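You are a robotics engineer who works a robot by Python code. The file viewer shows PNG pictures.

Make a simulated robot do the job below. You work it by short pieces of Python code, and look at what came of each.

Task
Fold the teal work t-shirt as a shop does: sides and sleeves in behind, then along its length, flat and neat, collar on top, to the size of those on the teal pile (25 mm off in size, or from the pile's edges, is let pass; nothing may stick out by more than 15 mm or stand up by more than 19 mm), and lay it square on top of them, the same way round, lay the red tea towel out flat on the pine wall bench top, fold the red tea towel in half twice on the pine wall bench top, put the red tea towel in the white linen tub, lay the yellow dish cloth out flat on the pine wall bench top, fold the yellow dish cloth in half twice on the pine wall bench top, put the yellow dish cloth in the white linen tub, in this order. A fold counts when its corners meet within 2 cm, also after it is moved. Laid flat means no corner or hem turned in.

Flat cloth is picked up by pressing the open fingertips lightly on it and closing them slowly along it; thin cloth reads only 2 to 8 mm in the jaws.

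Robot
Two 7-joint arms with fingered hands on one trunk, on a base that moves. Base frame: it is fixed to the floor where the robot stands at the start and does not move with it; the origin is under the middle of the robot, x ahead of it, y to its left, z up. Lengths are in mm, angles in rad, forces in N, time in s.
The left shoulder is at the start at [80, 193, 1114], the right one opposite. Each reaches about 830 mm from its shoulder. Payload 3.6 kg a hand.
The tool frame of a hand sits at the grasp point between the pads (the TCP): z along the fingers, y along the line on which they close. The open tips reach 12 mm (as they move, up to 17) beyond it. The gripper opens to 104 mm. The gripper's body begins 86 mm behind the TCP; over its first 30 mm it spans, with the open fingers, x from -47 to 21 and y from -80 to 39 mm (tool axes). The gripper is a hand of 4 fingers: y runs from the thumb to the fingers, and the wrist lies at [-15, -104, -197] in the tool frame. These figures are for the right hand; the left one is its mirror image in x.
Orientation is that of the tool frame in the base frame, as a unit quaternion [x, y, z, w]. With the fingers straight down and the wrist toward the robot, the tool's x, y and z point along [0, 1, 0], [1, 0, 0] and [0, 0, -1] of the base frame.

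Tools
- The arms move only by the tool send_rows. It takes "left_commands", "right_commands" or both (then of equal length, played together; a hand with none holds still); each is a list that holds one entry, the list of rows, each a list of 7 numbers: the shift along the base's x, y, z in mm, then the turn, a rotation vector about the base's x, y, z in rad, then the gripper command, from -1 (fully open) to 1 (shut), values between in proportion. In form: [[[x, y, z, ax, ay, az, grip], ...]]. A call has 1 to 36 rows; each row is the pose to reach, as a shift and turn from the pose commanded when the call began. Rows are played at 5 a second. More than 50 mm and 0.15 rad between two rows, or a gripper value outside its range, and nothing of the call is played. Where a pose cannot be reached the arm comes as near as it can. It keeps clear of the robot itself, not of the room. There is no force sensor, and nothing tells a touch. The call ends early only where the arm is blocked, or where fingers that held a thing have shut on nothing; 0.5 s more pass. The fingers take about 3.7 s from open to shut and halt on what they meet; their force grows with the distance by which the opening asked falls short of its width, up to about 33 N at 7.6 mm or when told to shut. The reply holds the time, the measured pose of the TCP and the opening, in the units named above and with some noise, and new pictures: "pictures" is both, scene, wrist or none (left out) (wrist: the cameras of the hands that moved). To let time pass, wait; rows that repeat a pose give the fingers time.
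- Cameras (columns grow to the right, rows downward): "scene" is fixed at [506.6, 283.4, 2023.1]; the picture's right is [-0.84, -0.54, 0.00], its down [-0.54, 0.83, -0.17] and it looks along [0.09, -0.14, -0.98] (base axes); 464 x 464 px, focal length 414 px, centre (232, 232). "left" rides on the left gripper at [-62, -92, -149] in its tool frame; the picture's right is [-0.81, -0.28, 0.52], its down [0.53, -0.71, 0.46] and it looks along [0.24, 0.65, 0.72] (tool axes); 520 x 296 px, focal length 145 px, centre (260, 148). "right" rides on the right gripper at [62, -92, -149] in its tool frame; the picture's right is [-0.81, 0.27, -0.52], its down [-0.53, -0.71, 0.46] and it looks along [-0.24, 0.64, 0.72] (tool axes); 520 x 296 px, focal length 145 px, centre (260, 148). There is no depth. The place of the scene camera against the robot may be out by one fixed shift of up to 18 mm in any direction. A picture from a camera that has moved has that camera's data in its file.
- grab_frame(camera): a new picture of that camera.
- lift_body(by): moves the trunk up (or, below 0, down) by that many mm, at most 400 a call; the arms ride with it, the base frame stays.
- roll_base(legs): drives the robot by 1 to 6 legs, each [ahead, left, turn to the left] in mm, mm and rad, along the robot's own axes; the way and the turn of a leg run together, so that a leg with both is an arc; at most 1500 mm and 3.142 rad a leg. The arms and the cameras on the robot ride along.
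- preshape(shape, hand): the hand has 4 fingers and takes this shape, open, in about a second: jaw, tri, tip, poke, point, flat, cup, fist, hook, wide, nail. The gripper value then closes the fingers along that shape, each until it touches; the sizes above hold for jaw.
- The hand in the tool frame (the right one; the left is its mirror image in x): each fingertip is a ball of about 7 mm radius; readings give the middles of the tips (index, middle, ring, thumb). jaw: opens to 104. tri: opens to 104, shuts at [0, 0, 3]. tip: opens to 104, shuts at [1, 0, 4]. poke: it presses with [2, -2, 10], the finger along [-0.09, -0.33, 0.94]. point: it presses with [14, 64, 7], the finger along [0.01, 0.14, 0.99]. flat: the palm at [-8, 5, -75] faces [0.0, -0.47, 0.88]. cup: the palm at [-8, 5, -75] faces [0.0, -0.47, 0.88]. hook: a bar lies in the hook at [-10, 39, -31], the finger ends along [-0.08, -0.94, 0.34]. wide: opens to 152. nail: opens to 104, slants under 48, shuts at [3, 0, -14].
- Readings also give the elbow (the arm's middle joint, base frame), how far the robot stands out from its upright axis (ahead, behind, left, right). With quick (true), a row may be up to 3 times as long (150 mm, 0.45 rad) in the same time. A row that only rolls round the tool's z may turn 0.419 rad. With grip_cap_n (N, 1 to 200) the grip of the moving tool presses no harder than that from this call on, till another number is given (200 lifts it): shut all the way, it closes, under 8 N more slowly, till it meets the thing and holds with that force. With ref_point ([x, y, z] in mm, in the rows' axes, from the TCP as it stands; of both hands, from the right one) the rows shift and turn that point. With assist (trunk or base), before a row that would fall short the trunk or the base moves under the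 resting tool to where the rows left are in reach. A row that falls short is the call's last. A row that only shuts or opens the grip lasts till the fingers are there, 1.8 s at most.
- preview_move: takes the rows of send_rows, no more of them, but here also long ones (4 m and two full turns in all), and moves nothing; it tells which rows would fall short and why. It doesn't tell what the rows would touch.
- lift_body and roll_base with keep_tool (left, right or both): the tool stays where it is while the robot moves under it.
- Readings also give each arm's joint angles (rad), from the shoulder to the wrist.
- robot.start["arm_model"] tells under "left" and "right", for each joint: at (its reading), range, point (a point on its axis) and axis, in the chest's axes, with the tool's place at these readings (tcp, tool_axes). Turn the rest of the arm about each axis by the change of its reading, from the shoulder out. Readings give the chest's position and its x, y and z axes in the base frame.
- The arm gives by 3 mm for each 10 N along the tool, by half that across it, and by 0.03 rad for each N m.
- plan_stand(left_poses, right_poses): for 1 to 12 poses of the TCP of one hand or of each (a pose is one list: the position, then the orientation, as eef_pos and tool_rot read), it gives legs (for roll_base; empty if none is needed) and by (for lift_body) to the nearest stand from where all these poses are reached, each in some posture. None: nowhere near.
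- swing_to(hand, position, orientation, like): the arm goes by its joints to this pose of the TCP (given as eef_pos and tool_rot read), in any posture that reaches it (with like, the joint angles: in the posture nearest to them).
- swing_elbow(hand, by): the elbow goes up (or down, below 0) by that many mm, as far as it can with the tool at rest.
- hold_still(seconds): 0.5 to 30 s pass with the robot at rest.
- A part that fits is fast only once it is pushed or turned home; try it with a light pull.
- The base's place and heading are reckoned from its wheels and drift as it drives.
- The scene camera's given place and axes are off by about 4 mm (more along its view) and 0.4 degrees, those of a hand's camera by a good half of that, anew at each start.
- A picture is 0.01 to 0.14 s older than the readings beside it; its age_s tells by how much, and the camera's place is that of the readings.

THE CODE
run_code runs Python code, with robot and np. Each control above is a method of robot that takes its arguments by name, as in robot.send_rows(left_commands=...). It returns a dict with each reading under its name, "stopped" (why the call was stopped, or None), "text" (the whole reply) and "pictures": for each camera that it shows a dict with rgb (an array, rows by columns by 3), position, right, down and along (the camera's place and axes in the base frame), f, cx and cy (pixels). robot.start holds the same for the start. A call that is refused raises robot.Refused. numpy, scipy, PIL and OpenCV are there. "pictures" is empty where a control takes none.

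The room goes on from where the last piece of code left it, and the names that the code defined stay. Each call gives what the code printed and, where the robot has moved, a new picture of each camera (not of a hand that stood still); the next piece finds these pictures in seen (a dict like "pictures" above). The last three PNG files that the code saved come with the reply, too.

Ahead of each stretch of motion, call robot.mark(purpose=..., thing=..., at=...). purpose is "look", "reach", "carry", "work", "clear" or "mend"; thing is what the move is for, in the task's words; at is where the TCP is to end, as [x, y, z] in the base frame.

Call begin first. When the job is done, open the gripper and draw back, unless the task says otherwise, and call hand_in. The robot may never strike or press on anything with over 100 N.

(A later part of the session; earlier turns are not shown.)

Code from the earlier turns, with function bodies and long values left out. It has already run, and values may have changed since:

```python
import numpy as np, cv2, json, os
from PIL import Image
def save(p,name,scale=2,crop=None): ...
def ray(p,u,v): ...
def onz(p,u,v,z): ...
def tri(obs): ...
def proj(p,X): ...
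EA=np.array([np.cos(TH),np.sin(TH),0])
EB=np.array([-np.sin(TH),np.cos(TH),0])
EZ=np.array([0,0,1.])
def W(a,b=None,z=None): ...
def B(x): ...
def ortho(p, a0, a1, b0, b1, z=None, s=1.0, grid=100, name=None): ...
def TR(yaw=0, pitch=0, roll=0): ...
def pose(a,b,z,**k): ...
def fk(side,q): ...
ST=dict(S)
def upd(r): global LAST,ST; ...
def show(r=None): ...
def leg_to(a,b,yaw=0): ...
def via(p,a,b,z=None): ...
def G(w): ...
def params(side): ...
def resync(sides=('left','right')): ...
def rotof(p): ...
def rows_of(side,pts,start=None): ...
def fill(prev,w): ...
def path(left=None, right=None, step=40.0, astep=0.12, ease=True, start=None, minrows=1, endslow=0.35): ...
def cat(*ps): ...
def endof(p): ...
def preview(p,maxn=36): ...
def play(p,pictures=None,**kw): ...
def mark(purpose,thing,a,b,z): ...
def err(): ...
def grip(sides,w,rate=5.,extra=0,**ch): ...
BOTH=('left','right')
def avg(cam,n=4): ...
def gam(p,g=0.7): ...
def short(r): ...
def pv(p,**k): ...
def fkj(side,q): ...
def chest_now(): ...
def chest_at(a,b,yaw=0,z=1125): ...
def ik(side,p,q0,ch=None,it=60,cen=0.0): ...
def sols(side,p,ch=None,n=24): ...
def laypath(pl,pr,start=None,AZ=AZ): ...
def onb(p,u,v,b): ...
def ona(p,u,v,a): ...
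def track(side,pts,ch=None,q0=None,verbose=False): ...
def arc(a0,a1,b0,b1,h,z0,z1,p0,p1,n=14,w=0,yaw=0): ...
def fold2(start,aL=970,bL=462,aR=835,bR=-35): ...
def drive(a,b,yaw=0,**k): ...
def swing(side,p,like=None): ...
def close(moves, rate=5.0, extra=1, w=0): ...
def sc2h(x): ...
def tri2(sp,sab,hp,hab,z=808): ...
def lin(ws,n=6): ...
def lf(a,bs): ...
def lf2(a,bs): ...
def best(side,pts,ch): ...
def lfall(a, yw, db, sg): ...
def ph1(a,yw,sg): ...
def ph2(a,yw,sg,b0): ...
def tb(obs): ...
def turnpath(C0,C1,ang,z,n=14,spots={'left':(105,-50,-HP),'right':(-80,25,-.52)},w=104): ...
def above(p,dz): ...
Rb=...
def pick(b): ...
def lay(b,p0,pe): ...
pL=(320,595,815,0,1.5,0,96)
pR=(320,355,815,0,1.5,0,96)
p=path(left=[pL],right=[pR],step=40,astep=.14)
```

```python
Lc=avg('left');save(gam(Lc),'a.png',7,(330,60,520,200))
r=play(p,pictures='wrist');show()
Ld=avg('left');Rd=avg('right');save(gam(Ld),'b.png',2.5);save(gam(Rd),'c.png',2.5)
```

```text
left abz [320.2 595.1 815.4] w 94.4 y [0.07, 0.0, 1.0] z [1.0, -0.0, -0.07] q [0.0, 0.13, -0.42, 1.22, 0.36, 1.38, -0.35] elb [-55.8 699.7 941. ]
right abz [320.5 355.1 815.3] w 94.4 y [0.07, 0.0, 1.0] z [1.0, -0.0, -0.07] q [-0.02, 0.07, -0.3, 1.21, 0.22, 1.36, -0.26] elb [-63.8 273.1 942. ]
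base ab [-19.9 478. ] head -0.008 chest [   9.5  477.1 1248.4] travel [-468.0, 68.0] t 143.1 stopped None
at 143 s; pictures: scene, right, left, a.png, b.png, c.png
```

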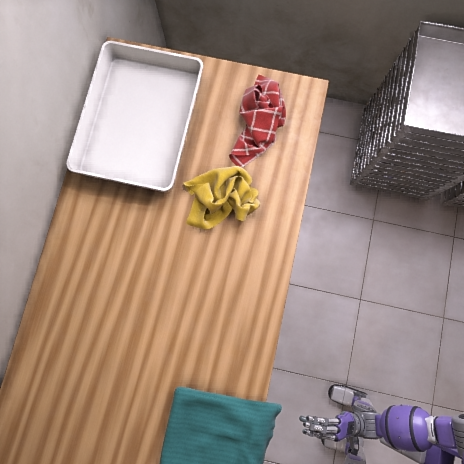

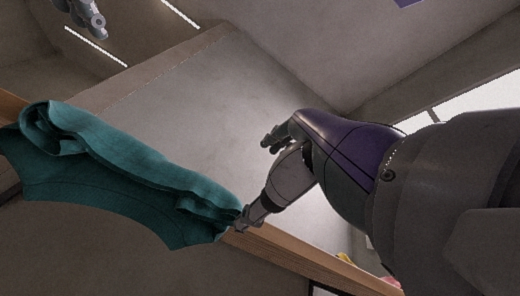

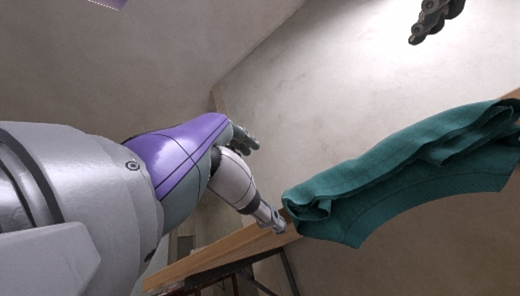

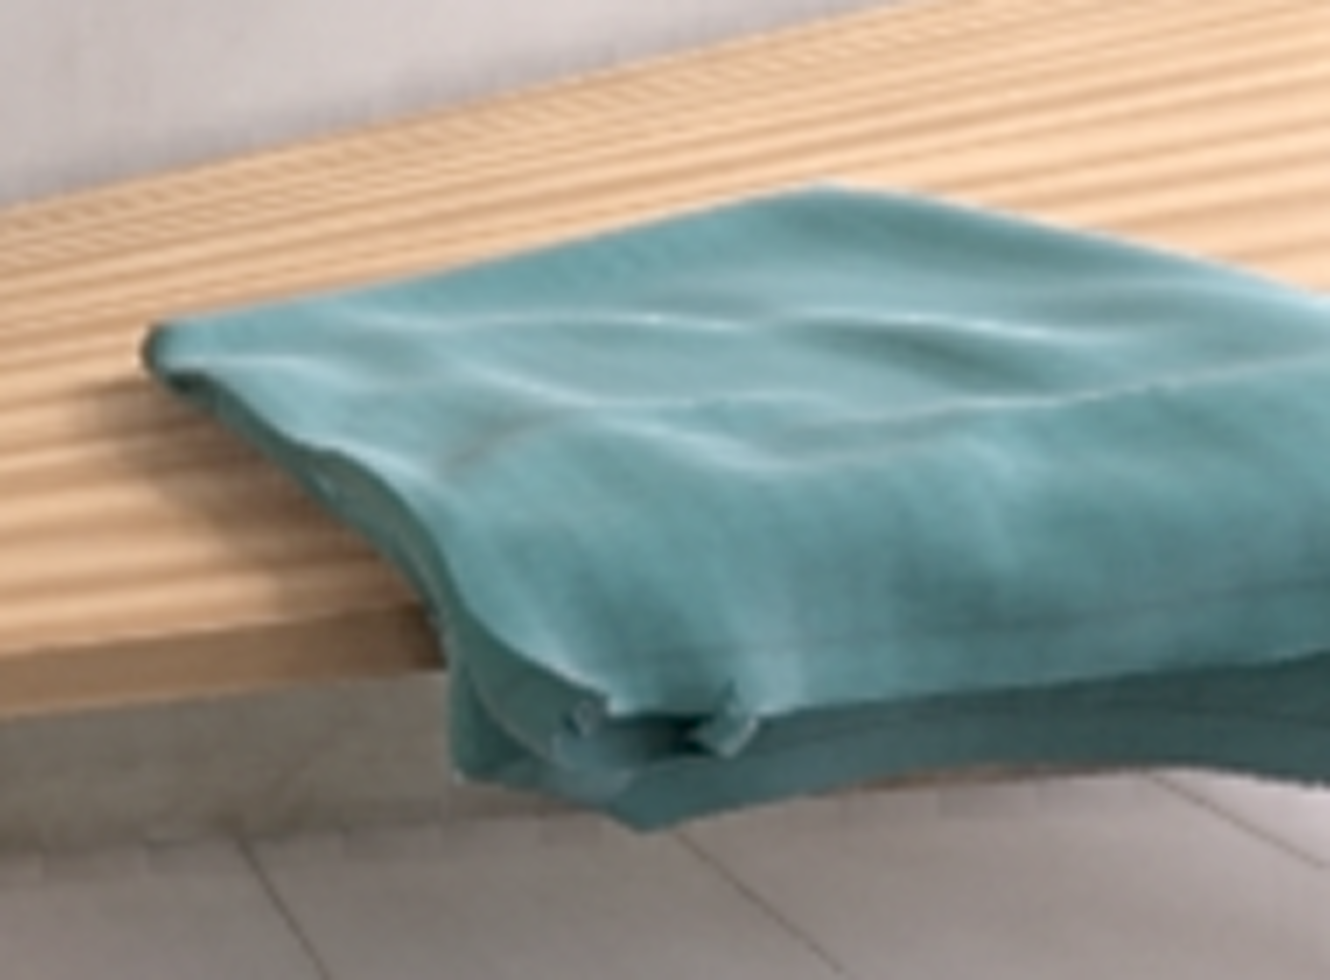

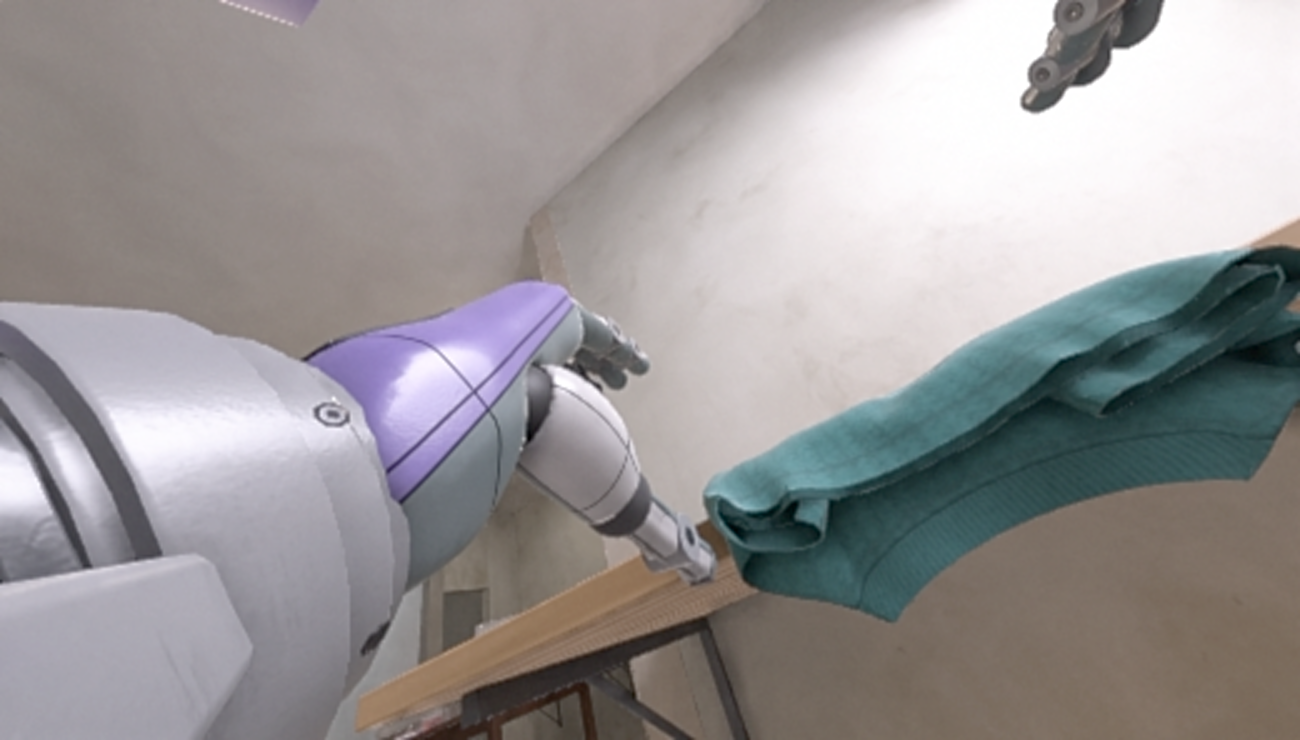

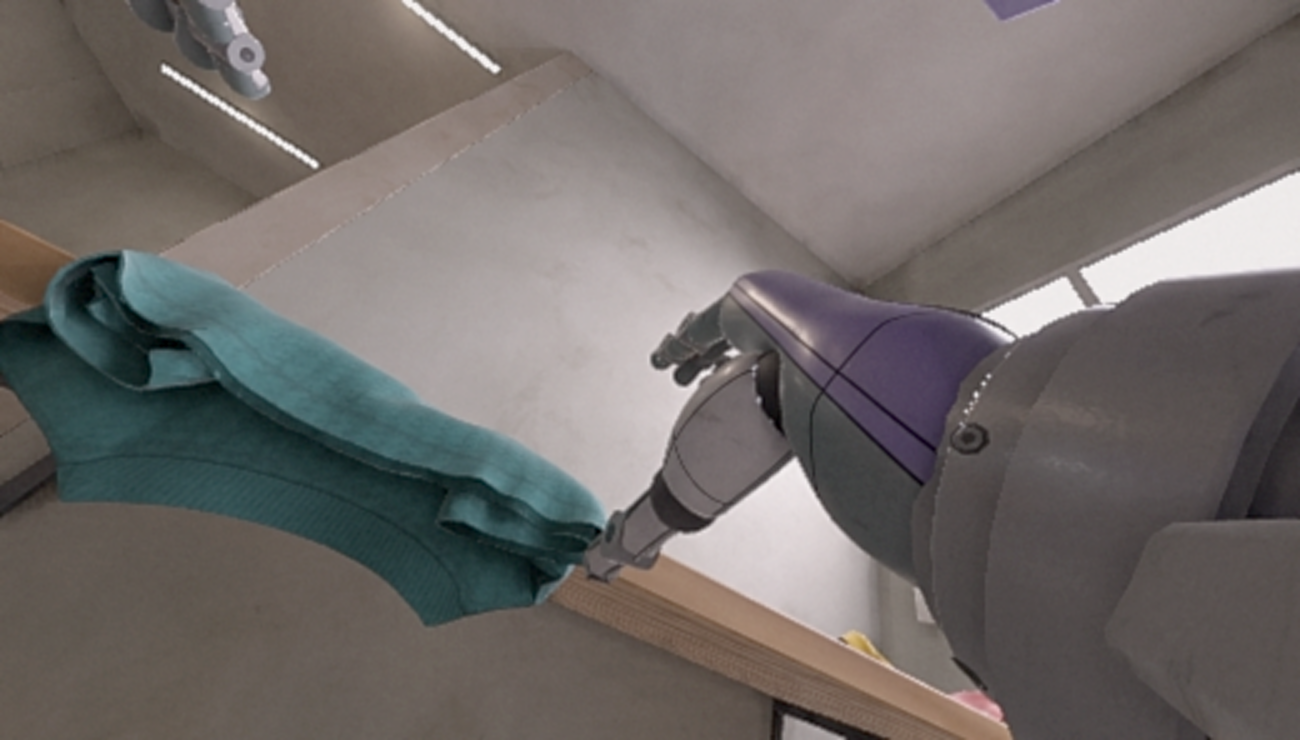

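```python
def t2(a,b): 
    x,e=tb([(Ld,a[0]/2.5,a[1]/2.5),(Rd,b[0]/2.5,b[1]/2.5)]);return x,e
print('left collar tip',t2((893,621),(60,500)))
print('right collar tip',t2((1250,479),(428,626)))
print('left collar seam',t2((860,607),(57,462)))
print('right collar seam',t2((1272,437),(463,613)))
print('near flap corner',t2((1100,415),(440,524)))
print('left flap corner',t2((820,540),(150,388)))
print('left shoulder',t2((745,583),(0,375)))
def front(p,a,b0,b1,z0,z1,s=3,name=None):
    zz=z1-(np.arange(int((z1-z0)*s))+.5)/s;bb=b1-(np.arange(int((b1-b0)*s))+.5)/s
    Bb,Zz=np.meshgrid(bb,zz);X=a*EA+Bb[...,None]*EB+Zz[...,None]*EZ
    uv=proj(p,X)-.5;im=cv2.remap(np.ascontiguousarray(p['rgb']),uv[...,0].astype(np.float32),uv[...,1].astype(np.float32),cv2.INTER_CUBIC);ov=im.copy()
    for z in range(int(np.ceil(z0/25))*25,z1,25): cv2.line(ov,(0,int((z1-z)*s)),(im.shape[1],int((z1-z)*s)),(255,255,255),1)
    for b in range(int(np.ceil(b0/50))*50,b1,50): cv2.line(ov,(int((b1-b)*s),0),(int((b1-b)*s),im.shape[0]),(255,255,255),1)
    im=cv2.addWeighted(ov,.3,im,.7,0)
    for z in range(int(np.ceil(z0/25))*25,z1,25): cv2.putText(im,str(z),(2,int((z1-z)*s)-2),0,.42,(0,255,255),1,cv2.LINE_AA)
    for b in range(int(np.ceil(b0/50))*50,b1,50): cv2.putText(im,str(b),(int((b1-b)*s)+2,12),0,.42,(255,255,0),1,cv2.LINE_AA)
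    if name:Image.fromarray(im).save(name)
    return im
Image.fromarray(np.vstack([front(gam(Ld,.6),425,250,700,700,870),front(gam(Rd,.6),425,250,700,700,870)])).save('a.png')
s=avg('scene');ortho(gam(s),330,750,250,600,z=802,s=2.5,grid=50,name='b.png')
print(B(Ld['position']),B(Rd['position']))
```

```text
left collar tip (array([416.4, 545.2, 708.3]), [0.9, 0.9])
right collar tip (array([418.6, 392.8, 711.2]), [0.8, 0.8])
left collar seam (array([413.3, 555.7, 718.7]), [0.4, 0.4])
right collar seam (array([407.6, 381.6, 721.7]), [0.8, 0.8])
near flap corner (array([404.6, 415.7, 752.6]), [0.3, 0.3])
left flap corner (array([408.2, 556. , 754. ]), [0.7, 0.7])
left shoulder (array([439.3, 615.3, 744.3]), [6.4, 6.4])
[163.9 532.9 734.2] [164.8 415.9 733.9]
at 143 s; pictures: a.png, b.png
```

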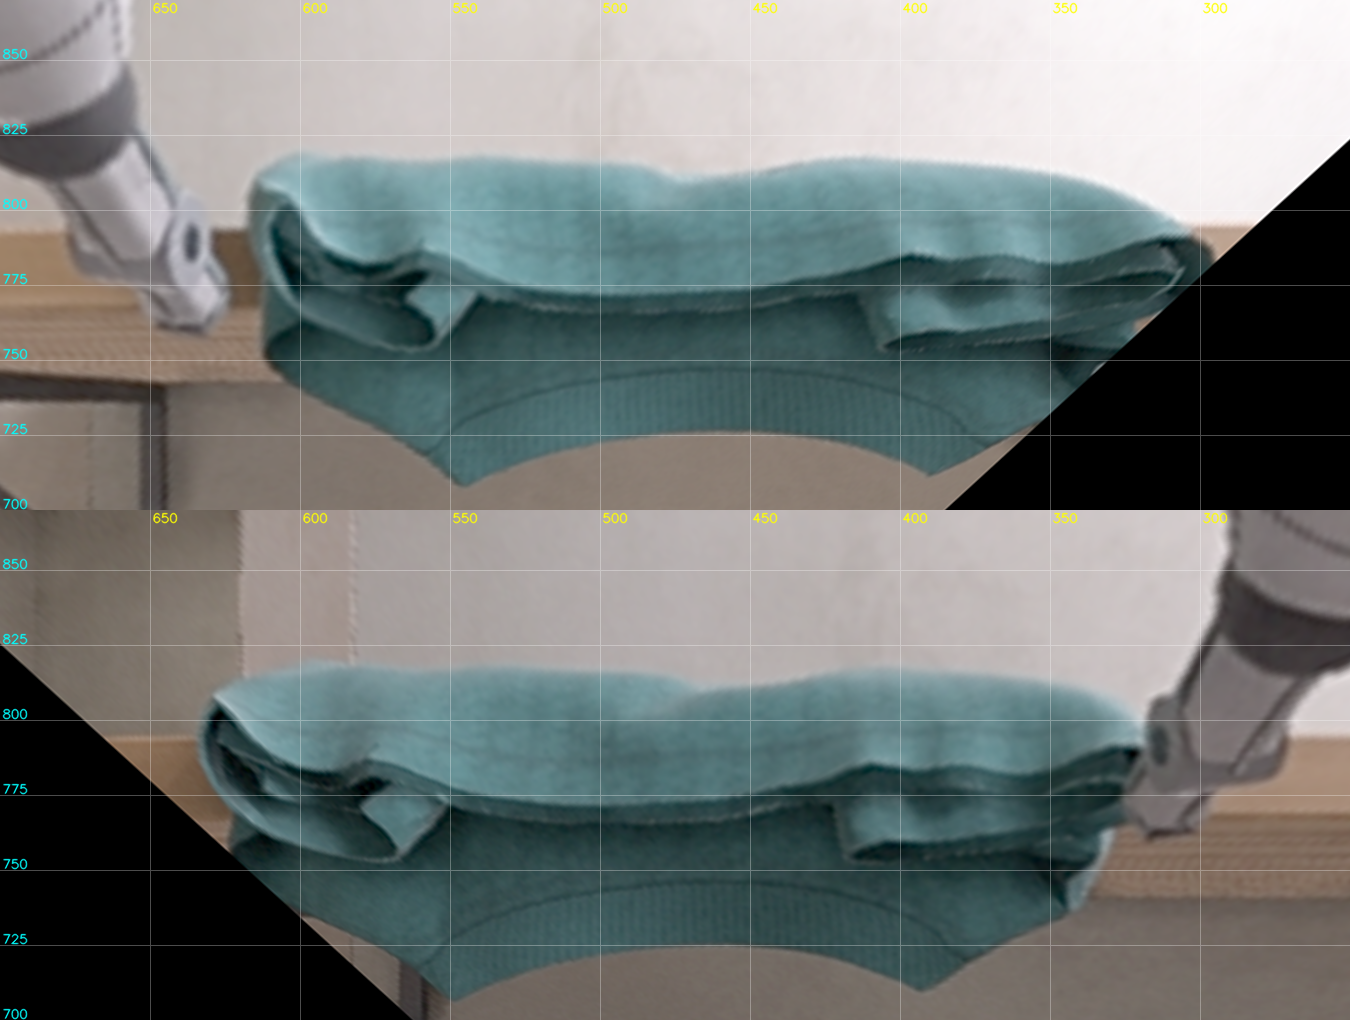

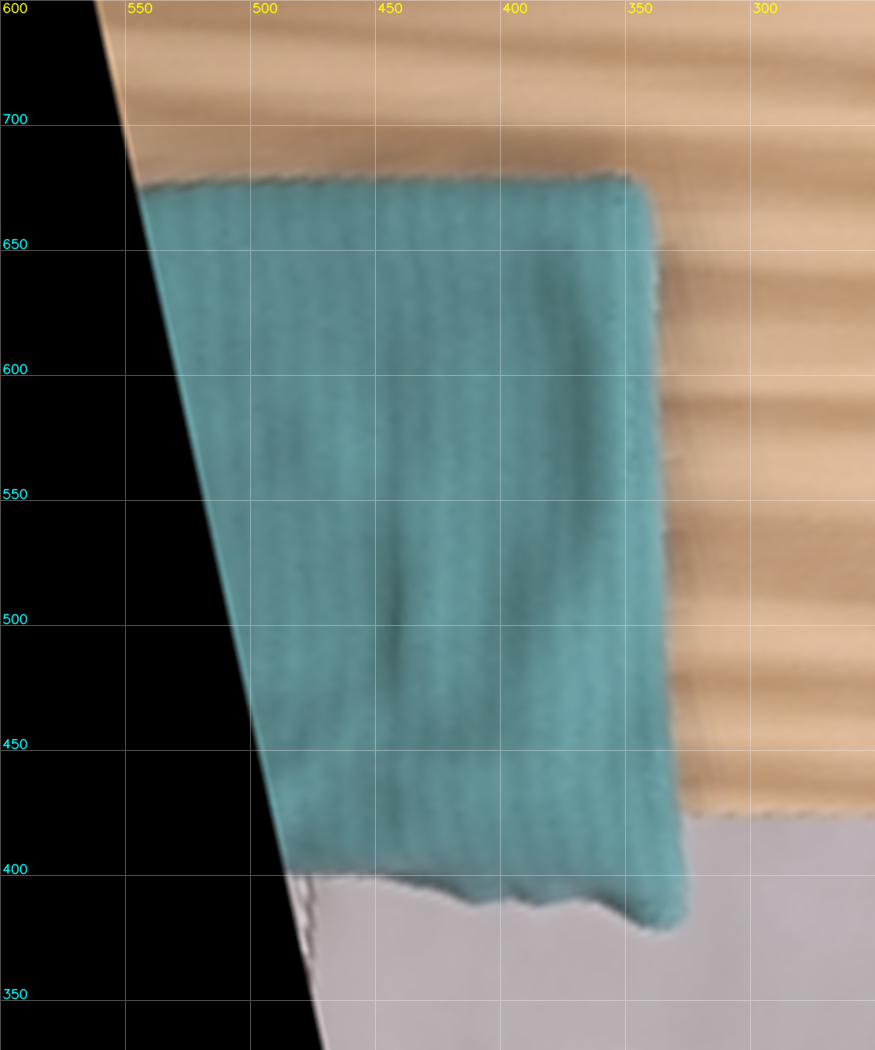

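```python
for u,v in[(0,655),(200,630),(420,603)]: print('top edge',B(onz(Lc,330+u/7,60+v/7,801)))
for u,v in[(0,718),(200,693),(420,668)]: print('bottom edge',ona(Lc,330+u/7,60+v/7,440))
def side_view(p,tcp,Rt,x,y0,y1,z0,z1,s=4):
    zz=z0+(np.arange(int((z1-z0)*s))+.5)/s;yy=y0+(np.arange(int((y1-y0)*s))+.5)/s
    Y,Z=np.meshgrid(yy,zz);X=W(tcp)+np.stack([0*Y+x,Y,Z],-1)@Rt.T
    uv=proj(p,X)-.5;im=cv2.remap(np.ascontiguousarray(p['rgb']),uv[...,0].astype(np.float32),uv[...,1].astype(np.float32),cv2.INTER_CUBIC);ov=im.copy()
    for z in range(z0,z1,20): cv2.line(ov,(0,int((z-z0)*s)),(im.shape[1],int((z-z0)*s)),(255,255,255),1);cv2.putText(ov,str(z),(2,int((z-z0)*s)-2),0,.45,(0,255,255),2)
    for y in range(y0,y1,20): cv2.line(ov,(int((y-y0)*s),0),(int((y-y0)*s),im.shape[0]),(255,255,255),1);cv2.putText(ov,str(y),(int((y-y0)*s)+2,12),0,.45,(255,255,0),2)
    return cv2.addWeighted(ov,.5,im,.5,0)
Image.fromarray(side_view(gam(Rb),[563.5,583,820],TR(.08,.015).as_matrix(),0,-140,100,-200,40)).save('a.png')
```

```text
top edge [432.1 734.8 801. ]
top edge [431.4 674.2 801. ]
top edge [430.4 613.8 801. ]
bottom edge [440.  733.9 768.5]
bottom edge [440.  669.4 769.3]
bottom edge [440.  604.7 769. ]
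at 143 s; pictures: a.png
```

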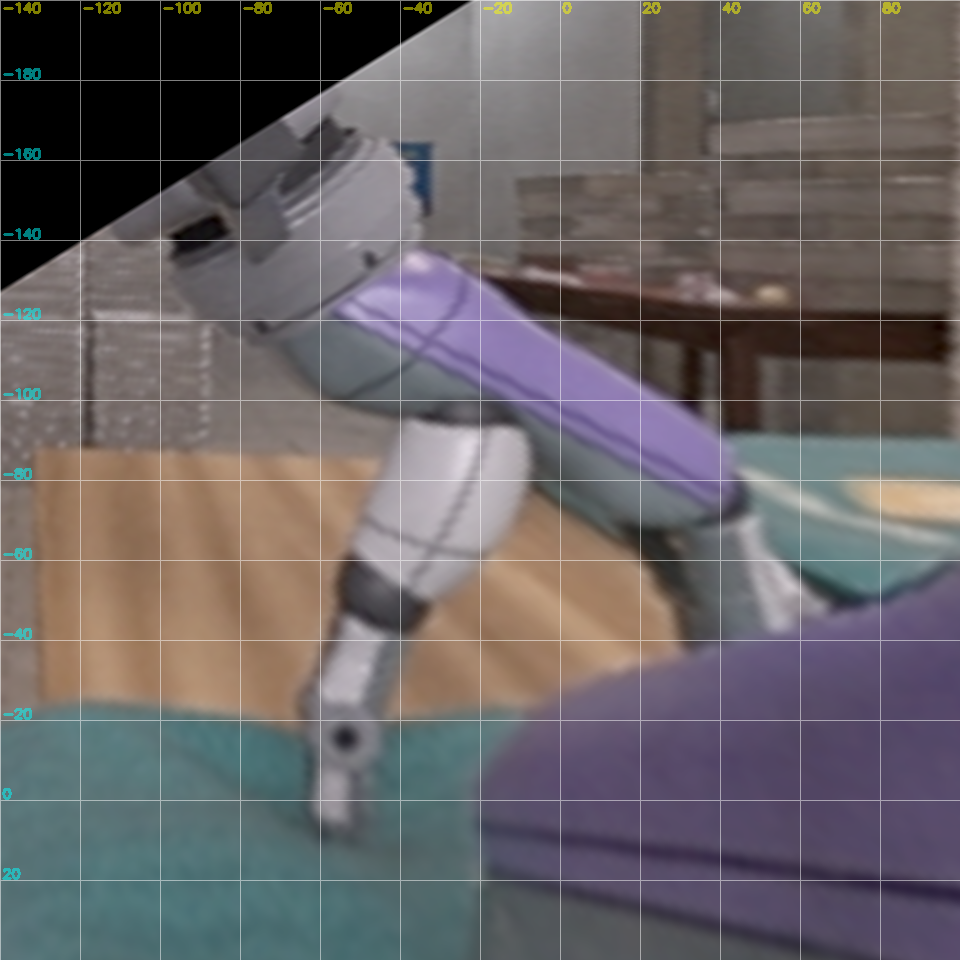

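```python
r=upd(robot.lift_body(by=-100,keep_tool='both'));show();err()
def fromthumb(Ta,Tz,w,b,pt):
    h=w/2+7;return (Ta+h*np.cos(pt)-2*np.sin(pt),b,Tz+h*np.sin(pt)+2*np.cos(pt),0,pt,0,w)
BL,BR=592,357
ws=[(385,708,104,1.72),(448,710,104,1.75)]
p=path(left=[fromthumb(a,z+6,w,BL,pt) for a,z,w,pt in ws],right=[fromthumb(a,z,w,BR,pt) for a,z,w,pt in ws],step=20)
t=pv(p);print(t)
if 'every row' in t:
    r=play(p,pictures='wrist');err()
    Ld=avg('left');Rd=avg('right');save(gam(Ld,.6),'b.png',2.5);save(gam(Rd,.6),'c.png',2.5)
```

```text
left abz [320.4 595.4 815.2] w 94.4 y [0.07, 0.0, 1.0] z [1.0, -0.0, -0.07] q [-0.11, 0.2, -0.38, 1.8, 0.35, 1.1, -0.47] elb [-106.8  723.1  872. ]
right abz [319.8 354.8 815.2] w 94.4 y [0.07, -0.0, 1.0] z [1.0, 0.0, -0.07] q [-0.14, 0.12, -0.28, 1.81, 0.22, 1.06, -0.34] elb [-118.2  256.2  874. ]
base ab [-19.9 478. ] head -0.008 chest [  37.5  476.7 1144.7] travel [-368.0, 168.0] t 145.3 stopped None
left cmd [320. 595. 815.] [0.0, 1.5, 0.0] err [0.4 0.4 0.2] [0.017, -0.001, -0.017] w 94.4 tips [[-6.5, 55.6, 3.8], [10.7, 55.4, 4.2], [27.3, 56.5, -0.3], [0.4, -56.0, 3.2]]
right cmd [320. 355. 815.] [0.0, 1.5, 0.0] err [-0.2 -0.2  0.2] [-0.01, -0.0, 0.011] w 94.4 tips [[6.9, 54.9, 4.0], [-10.5, 55.3, 4.0], [-27.9, 55.3, 0.0], [0.0, -54.2, 2.9]]
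9 rows: every row is in reach
left cmd [435.5 592.  773.7] [0.0, 1.75, 0.0] err [-0.   0.2  0.1] [3.132, -0.356, -3.133] w 96.5 tips [[-5.8, 57.7, 2.4], [11.0, 58.6, 3.8], [27.0, 59.3, 0.1], [0.0, -59.4, 1.6]]
right cmd [435.5 357.  767.7] [0.0, 1.75, 0.0] err [ 0.1 -0.3 -0.4] [-3.126, -0.355, 3.127] w 103.7 tips [[5.9, 57.8, 2.9], [-11.0, 59.0, 3.9], [-27.7, 59.4, 0.2], [0.2, -59.2, 2.4]]
at 148 s; pictures: scene, right, left, b.png, c.png
```

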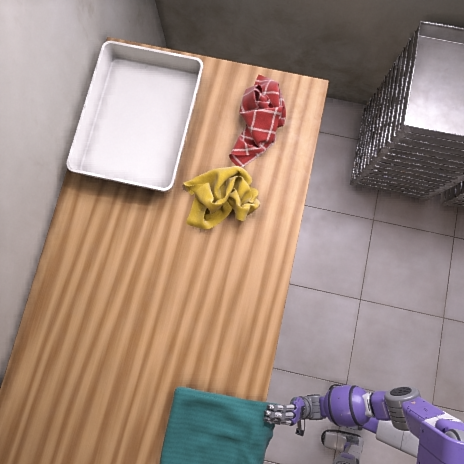

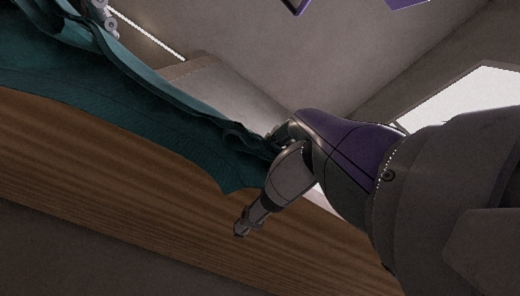

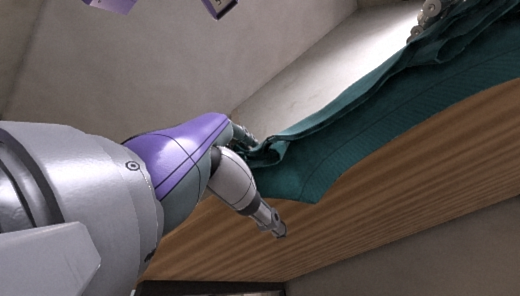

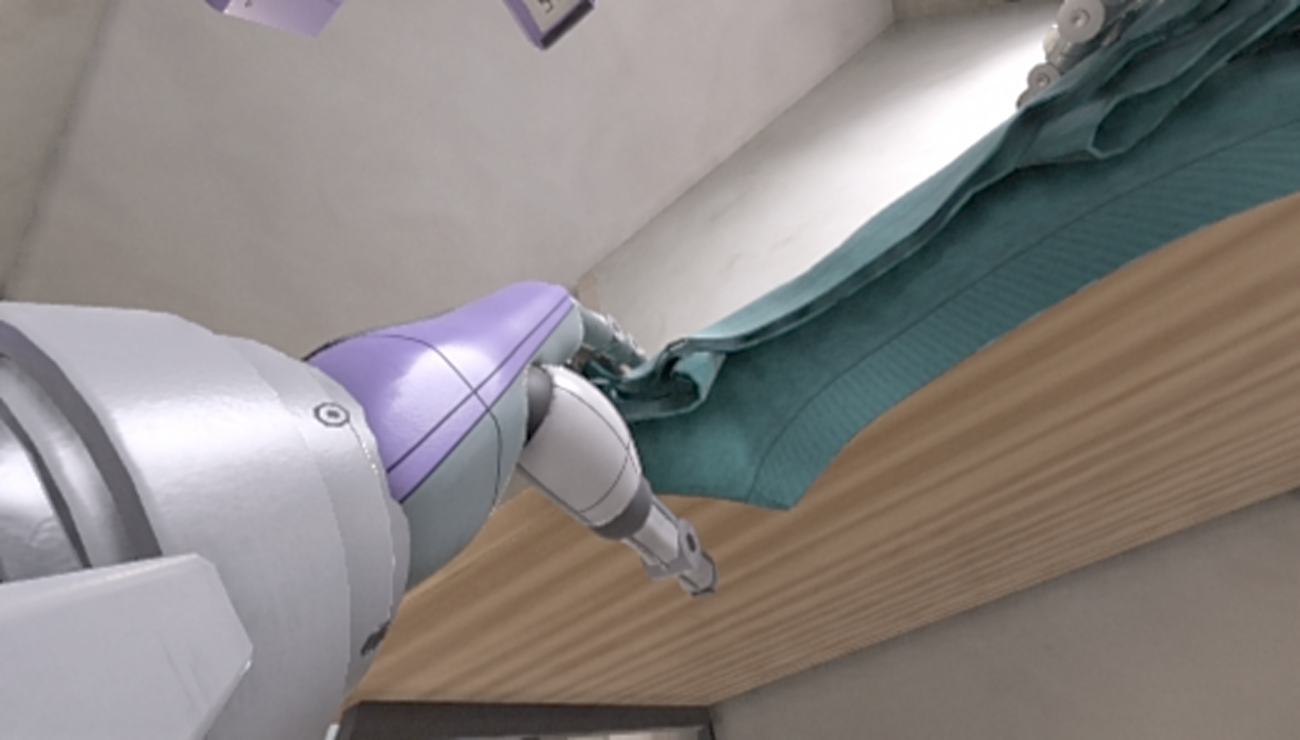

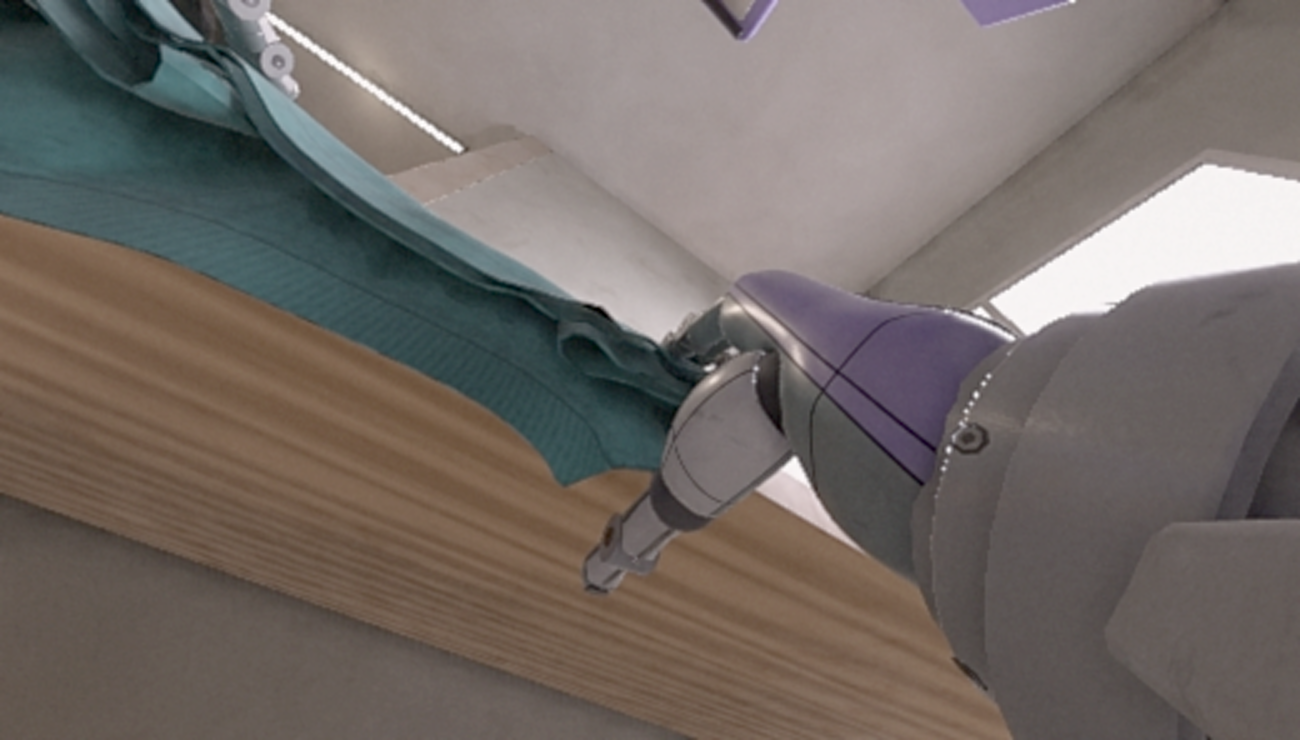

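```python
ws=[(444,730,94,1.75),(426,750,76,1.75),(413,772,54,1.72),(414,788,34,1.65),(422,793,24,1.6)]
p=path(left=[fromthumb(a,z,w,BL,pt) for a,z,w,pt in ws],right=[fromthumb(a,z,w,BR,pt) for a,z,w,pt in ws],step=6,minrows=18,ease=False)
print(np.round(p['left'][:,[0,2,6]],0).T)
t=pv(p);print(t)
if 'every row' in t:
    mark('work','teal work t-shirt',421,592,805)
    r=play(p,pictures='wrist');err()
    Ld=avg('left');Rd=avg('right');save(gam(Ld,.6),'b.png',2.5);save(gam(Rd,.6),'c.png',2.5)
    s=avg('scene');ortho(gam(s),330,750,250,600,z=802,s=2.5,grid=50,name='a.png')
```

```text
[[435. 435. 434. 432. 430. 427. 424. 420. 417. 414. 411. 408. 406. 406. 408. 412. 416. 419.]
 [776. 778. 780. 783. 785. 787. 789. 791. 793. 795. 798. 801. 804. 807. 811. 812. 812. 812.]
 [102. 100.  97.  94.  91.  88.  84.  81.  78.  73.  69.  64.  58.  49.  39.  31.  26.  24.]]
18 rows: every row is in reach
left cmd [419.4 592.  811.9] [0.0, 1.6, 0.0] err [-0.2 -0.  -0.6] [-3.024, -0.056, 3.023] w 21.1 tips [[-5.7, 12.4, 2.0], [11.0, 14.2, 2.1], [26.9, 15.4, -0.5], [-1.4, -7.3, 0.0]]
right cmd [419.4 357.  811.9] [0.0, 1.6, 0.0] err [-0.3 -0.2 -0.6] [3.058, -0.06, -3.058] w 23.9 tips [[5.5, 16.1, 3.7], [-10.9, 19.6, 3.8], [-27.9, 16.3, -0.1], [0.5, -17.2, 2.0]]
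at 155 s; pictures: scene, right, left, b.png, c.png, a.png
```

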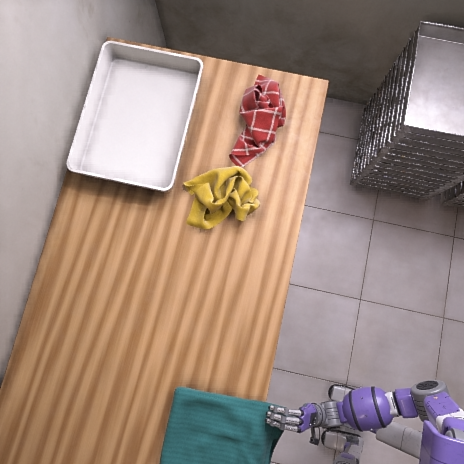

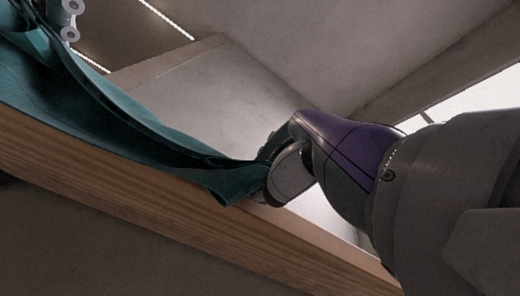

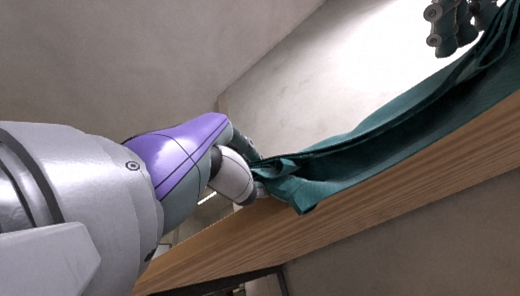

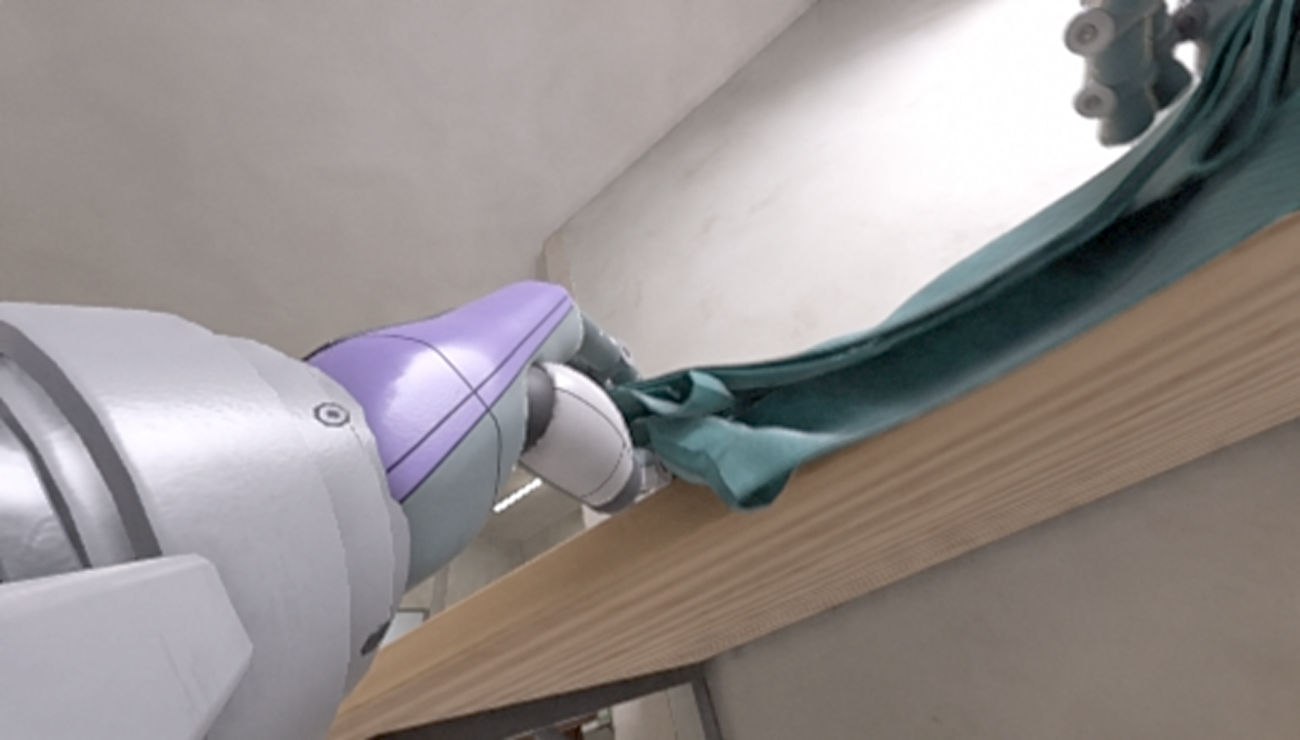

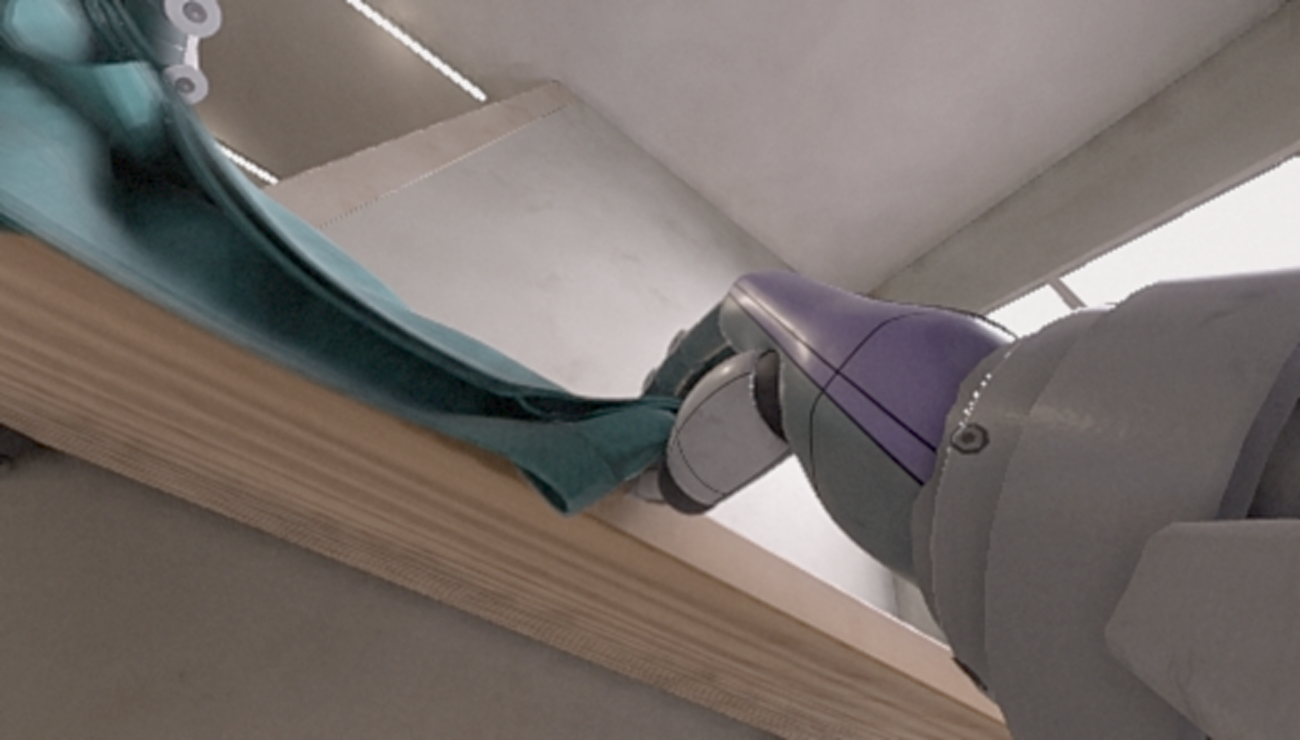

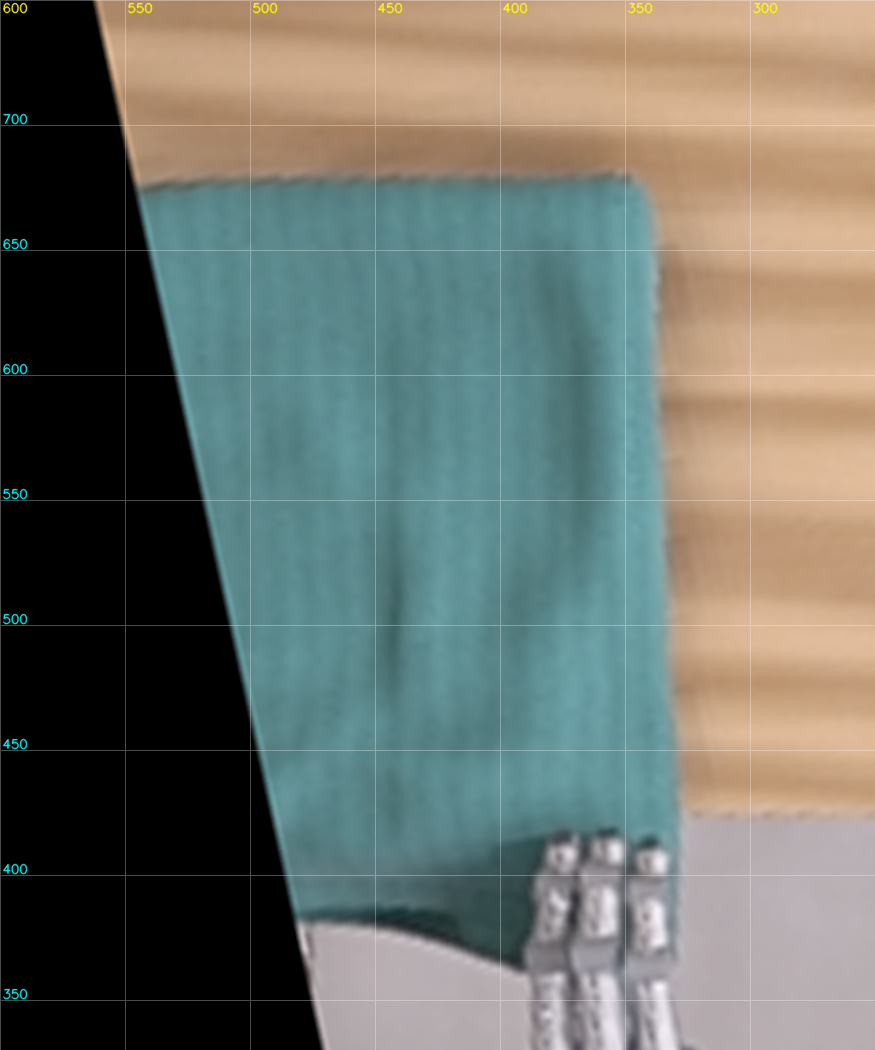

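```python
r=play(close({'left':dict(z=808,a=421),'right':dict(z=808,a=421)},extra=2),grip_cap_n=22);err()
mark('carry','teal work t-shirt',570,594,1170)
ws=[(421,840,1.55),(440,920,1.35),(500,1040,1.05)]
p=path(left=[(a,BL+2,z,0,pt) for a,z,pt in ws],right=[(a,BR-2,z,0,pt) for a,z,pt in ws],step=25)
t=pv(p);print(t)
if 'every row' in t:
    r=play(p,pictures='wrist');err()
    Ld=avg('left');Rd=avg('right');save(gam(Ld,.6),'b.png',2.5);save(gam(Rd,.6),'c.png',2.5)
```

```text
left cmd [421. 592. 808.] [0.0, 1.6, 0.0] err [-0.   0.3  0.2] [-3.085, -0.059, 3.085] w 7.5 tips [[-7.7, 11.0, 3.5], [11.4, 11.3, 3.8], [28.0, 6.4, 0.2], [-1.4, -6.9, 1.5]]
right cmd [421. 357. 808.] [0.0, 1.6, 0.0] err [0.3 0.3 0.5] [3.058, -0.06, -3.058] w 7.5 tips [[4.1, 10.9, 4.1], [-10.6, 11.3, 3.2], [-27.9, 7.1, 0.5], [-0.4, -6.8, 0.9]]
12 rows: every row is in reach
left cmd [ 500.  594. 1040.] [0.0, 1.05, 0.0] err [ 0.1 -0.4  0.3] [-0.006, 0.0, 0.007] w 5.2 tips [[-7.7, 10.9, 4.2], [11.1, 9.9, 3.7], [28.0, 4.1, 0.5], [-0.4, -7.9, 1.7]]
right cmd [ 500.  355. 1040.] [0.0, 1.05, 0.0] err [ 0.3  0.5 -0.3] [0.011, -0.003, -0.006] w 6.0 tips [[4.8, 10.4, 3.3], [-12.4, 10.6, 3.2], [-27.4, 6.6, 0.5], [0.7, -8.2, 1.1]]
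at 163 s; pictures: scene, right, left, b.png, c.png
```

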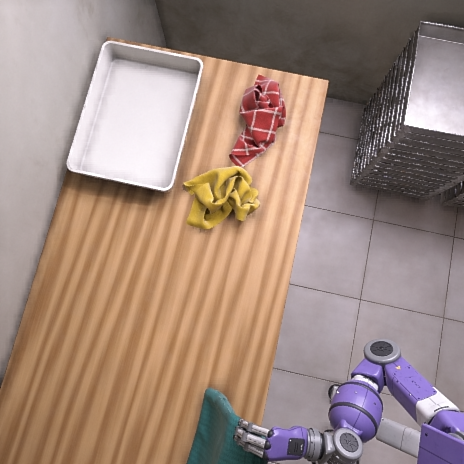

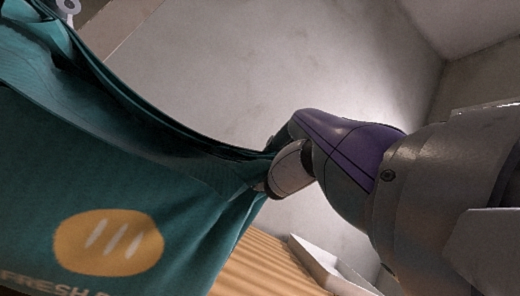

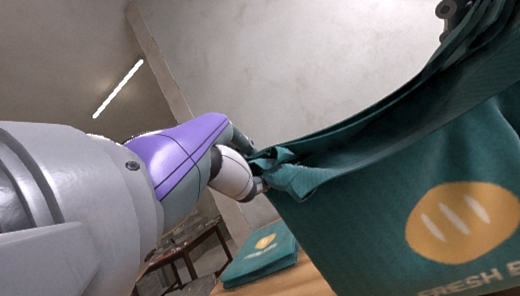

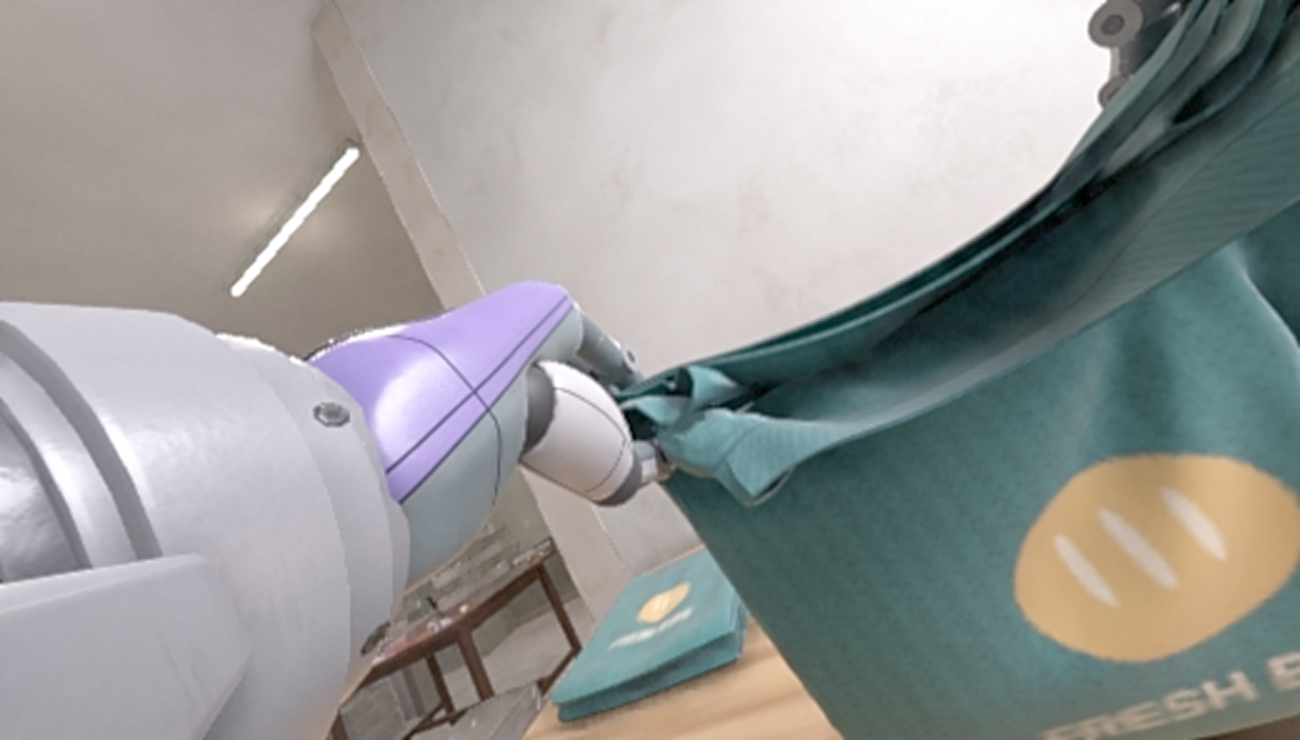

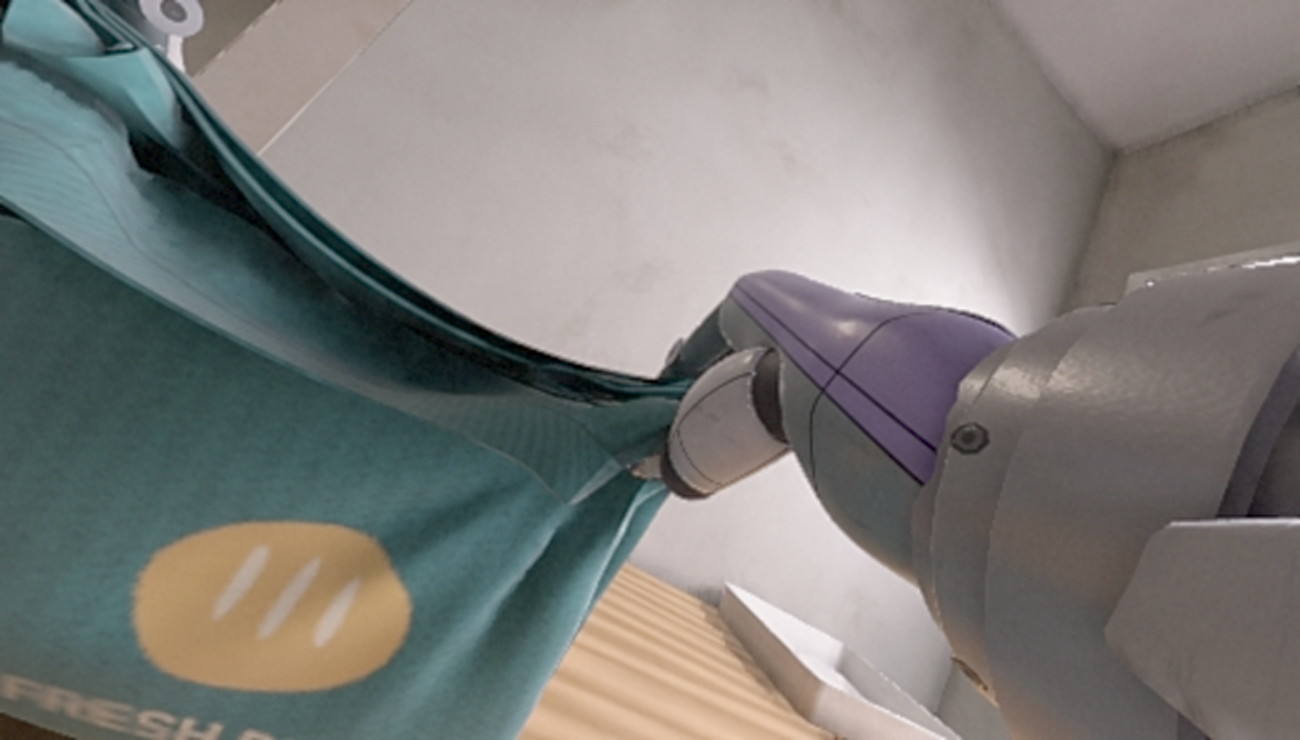

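```python
ws=[(535,1100,.75),(540,1150,.4)]
p=path(left=[(a,BL+5,z,0,pt) for a,z,pt in ws],right=[(a,BR-5,z,0,pt) for a,z,pt in ws],step=25)
t=pv(p);print(t)
if 'every row' in t:
    mark('carry','teal work t-shirt',1000,980,850)
    r=play(p,pictures='wrist');err();show()
    Le=avg('left');Re=avg('right');save(gam(Le,.6),'b.png',2.5);save(gam(Re,.6),'c.png',2.5)
```

```text
8 rows: left hand would fall short: row 3, 4, 5, 6, 7, 8 (row 3: joint 4, 5 at its end (1 is at the shoulder); short by 19.0 mm and 0.087 rad; another posture of the arm reaches the last pose; with assist the robot looks for a place from  | right hand would fall short: row 3, 4, 5, 6, 7, 8 (row 3: joint 4, 5 at its end (1 is at the shoulder); short by 22.0 mm and 0.087 rad; another posture of the arm reaches the last pose; with assist the robot looks for a place from
at 163 s; pictures: scene
```

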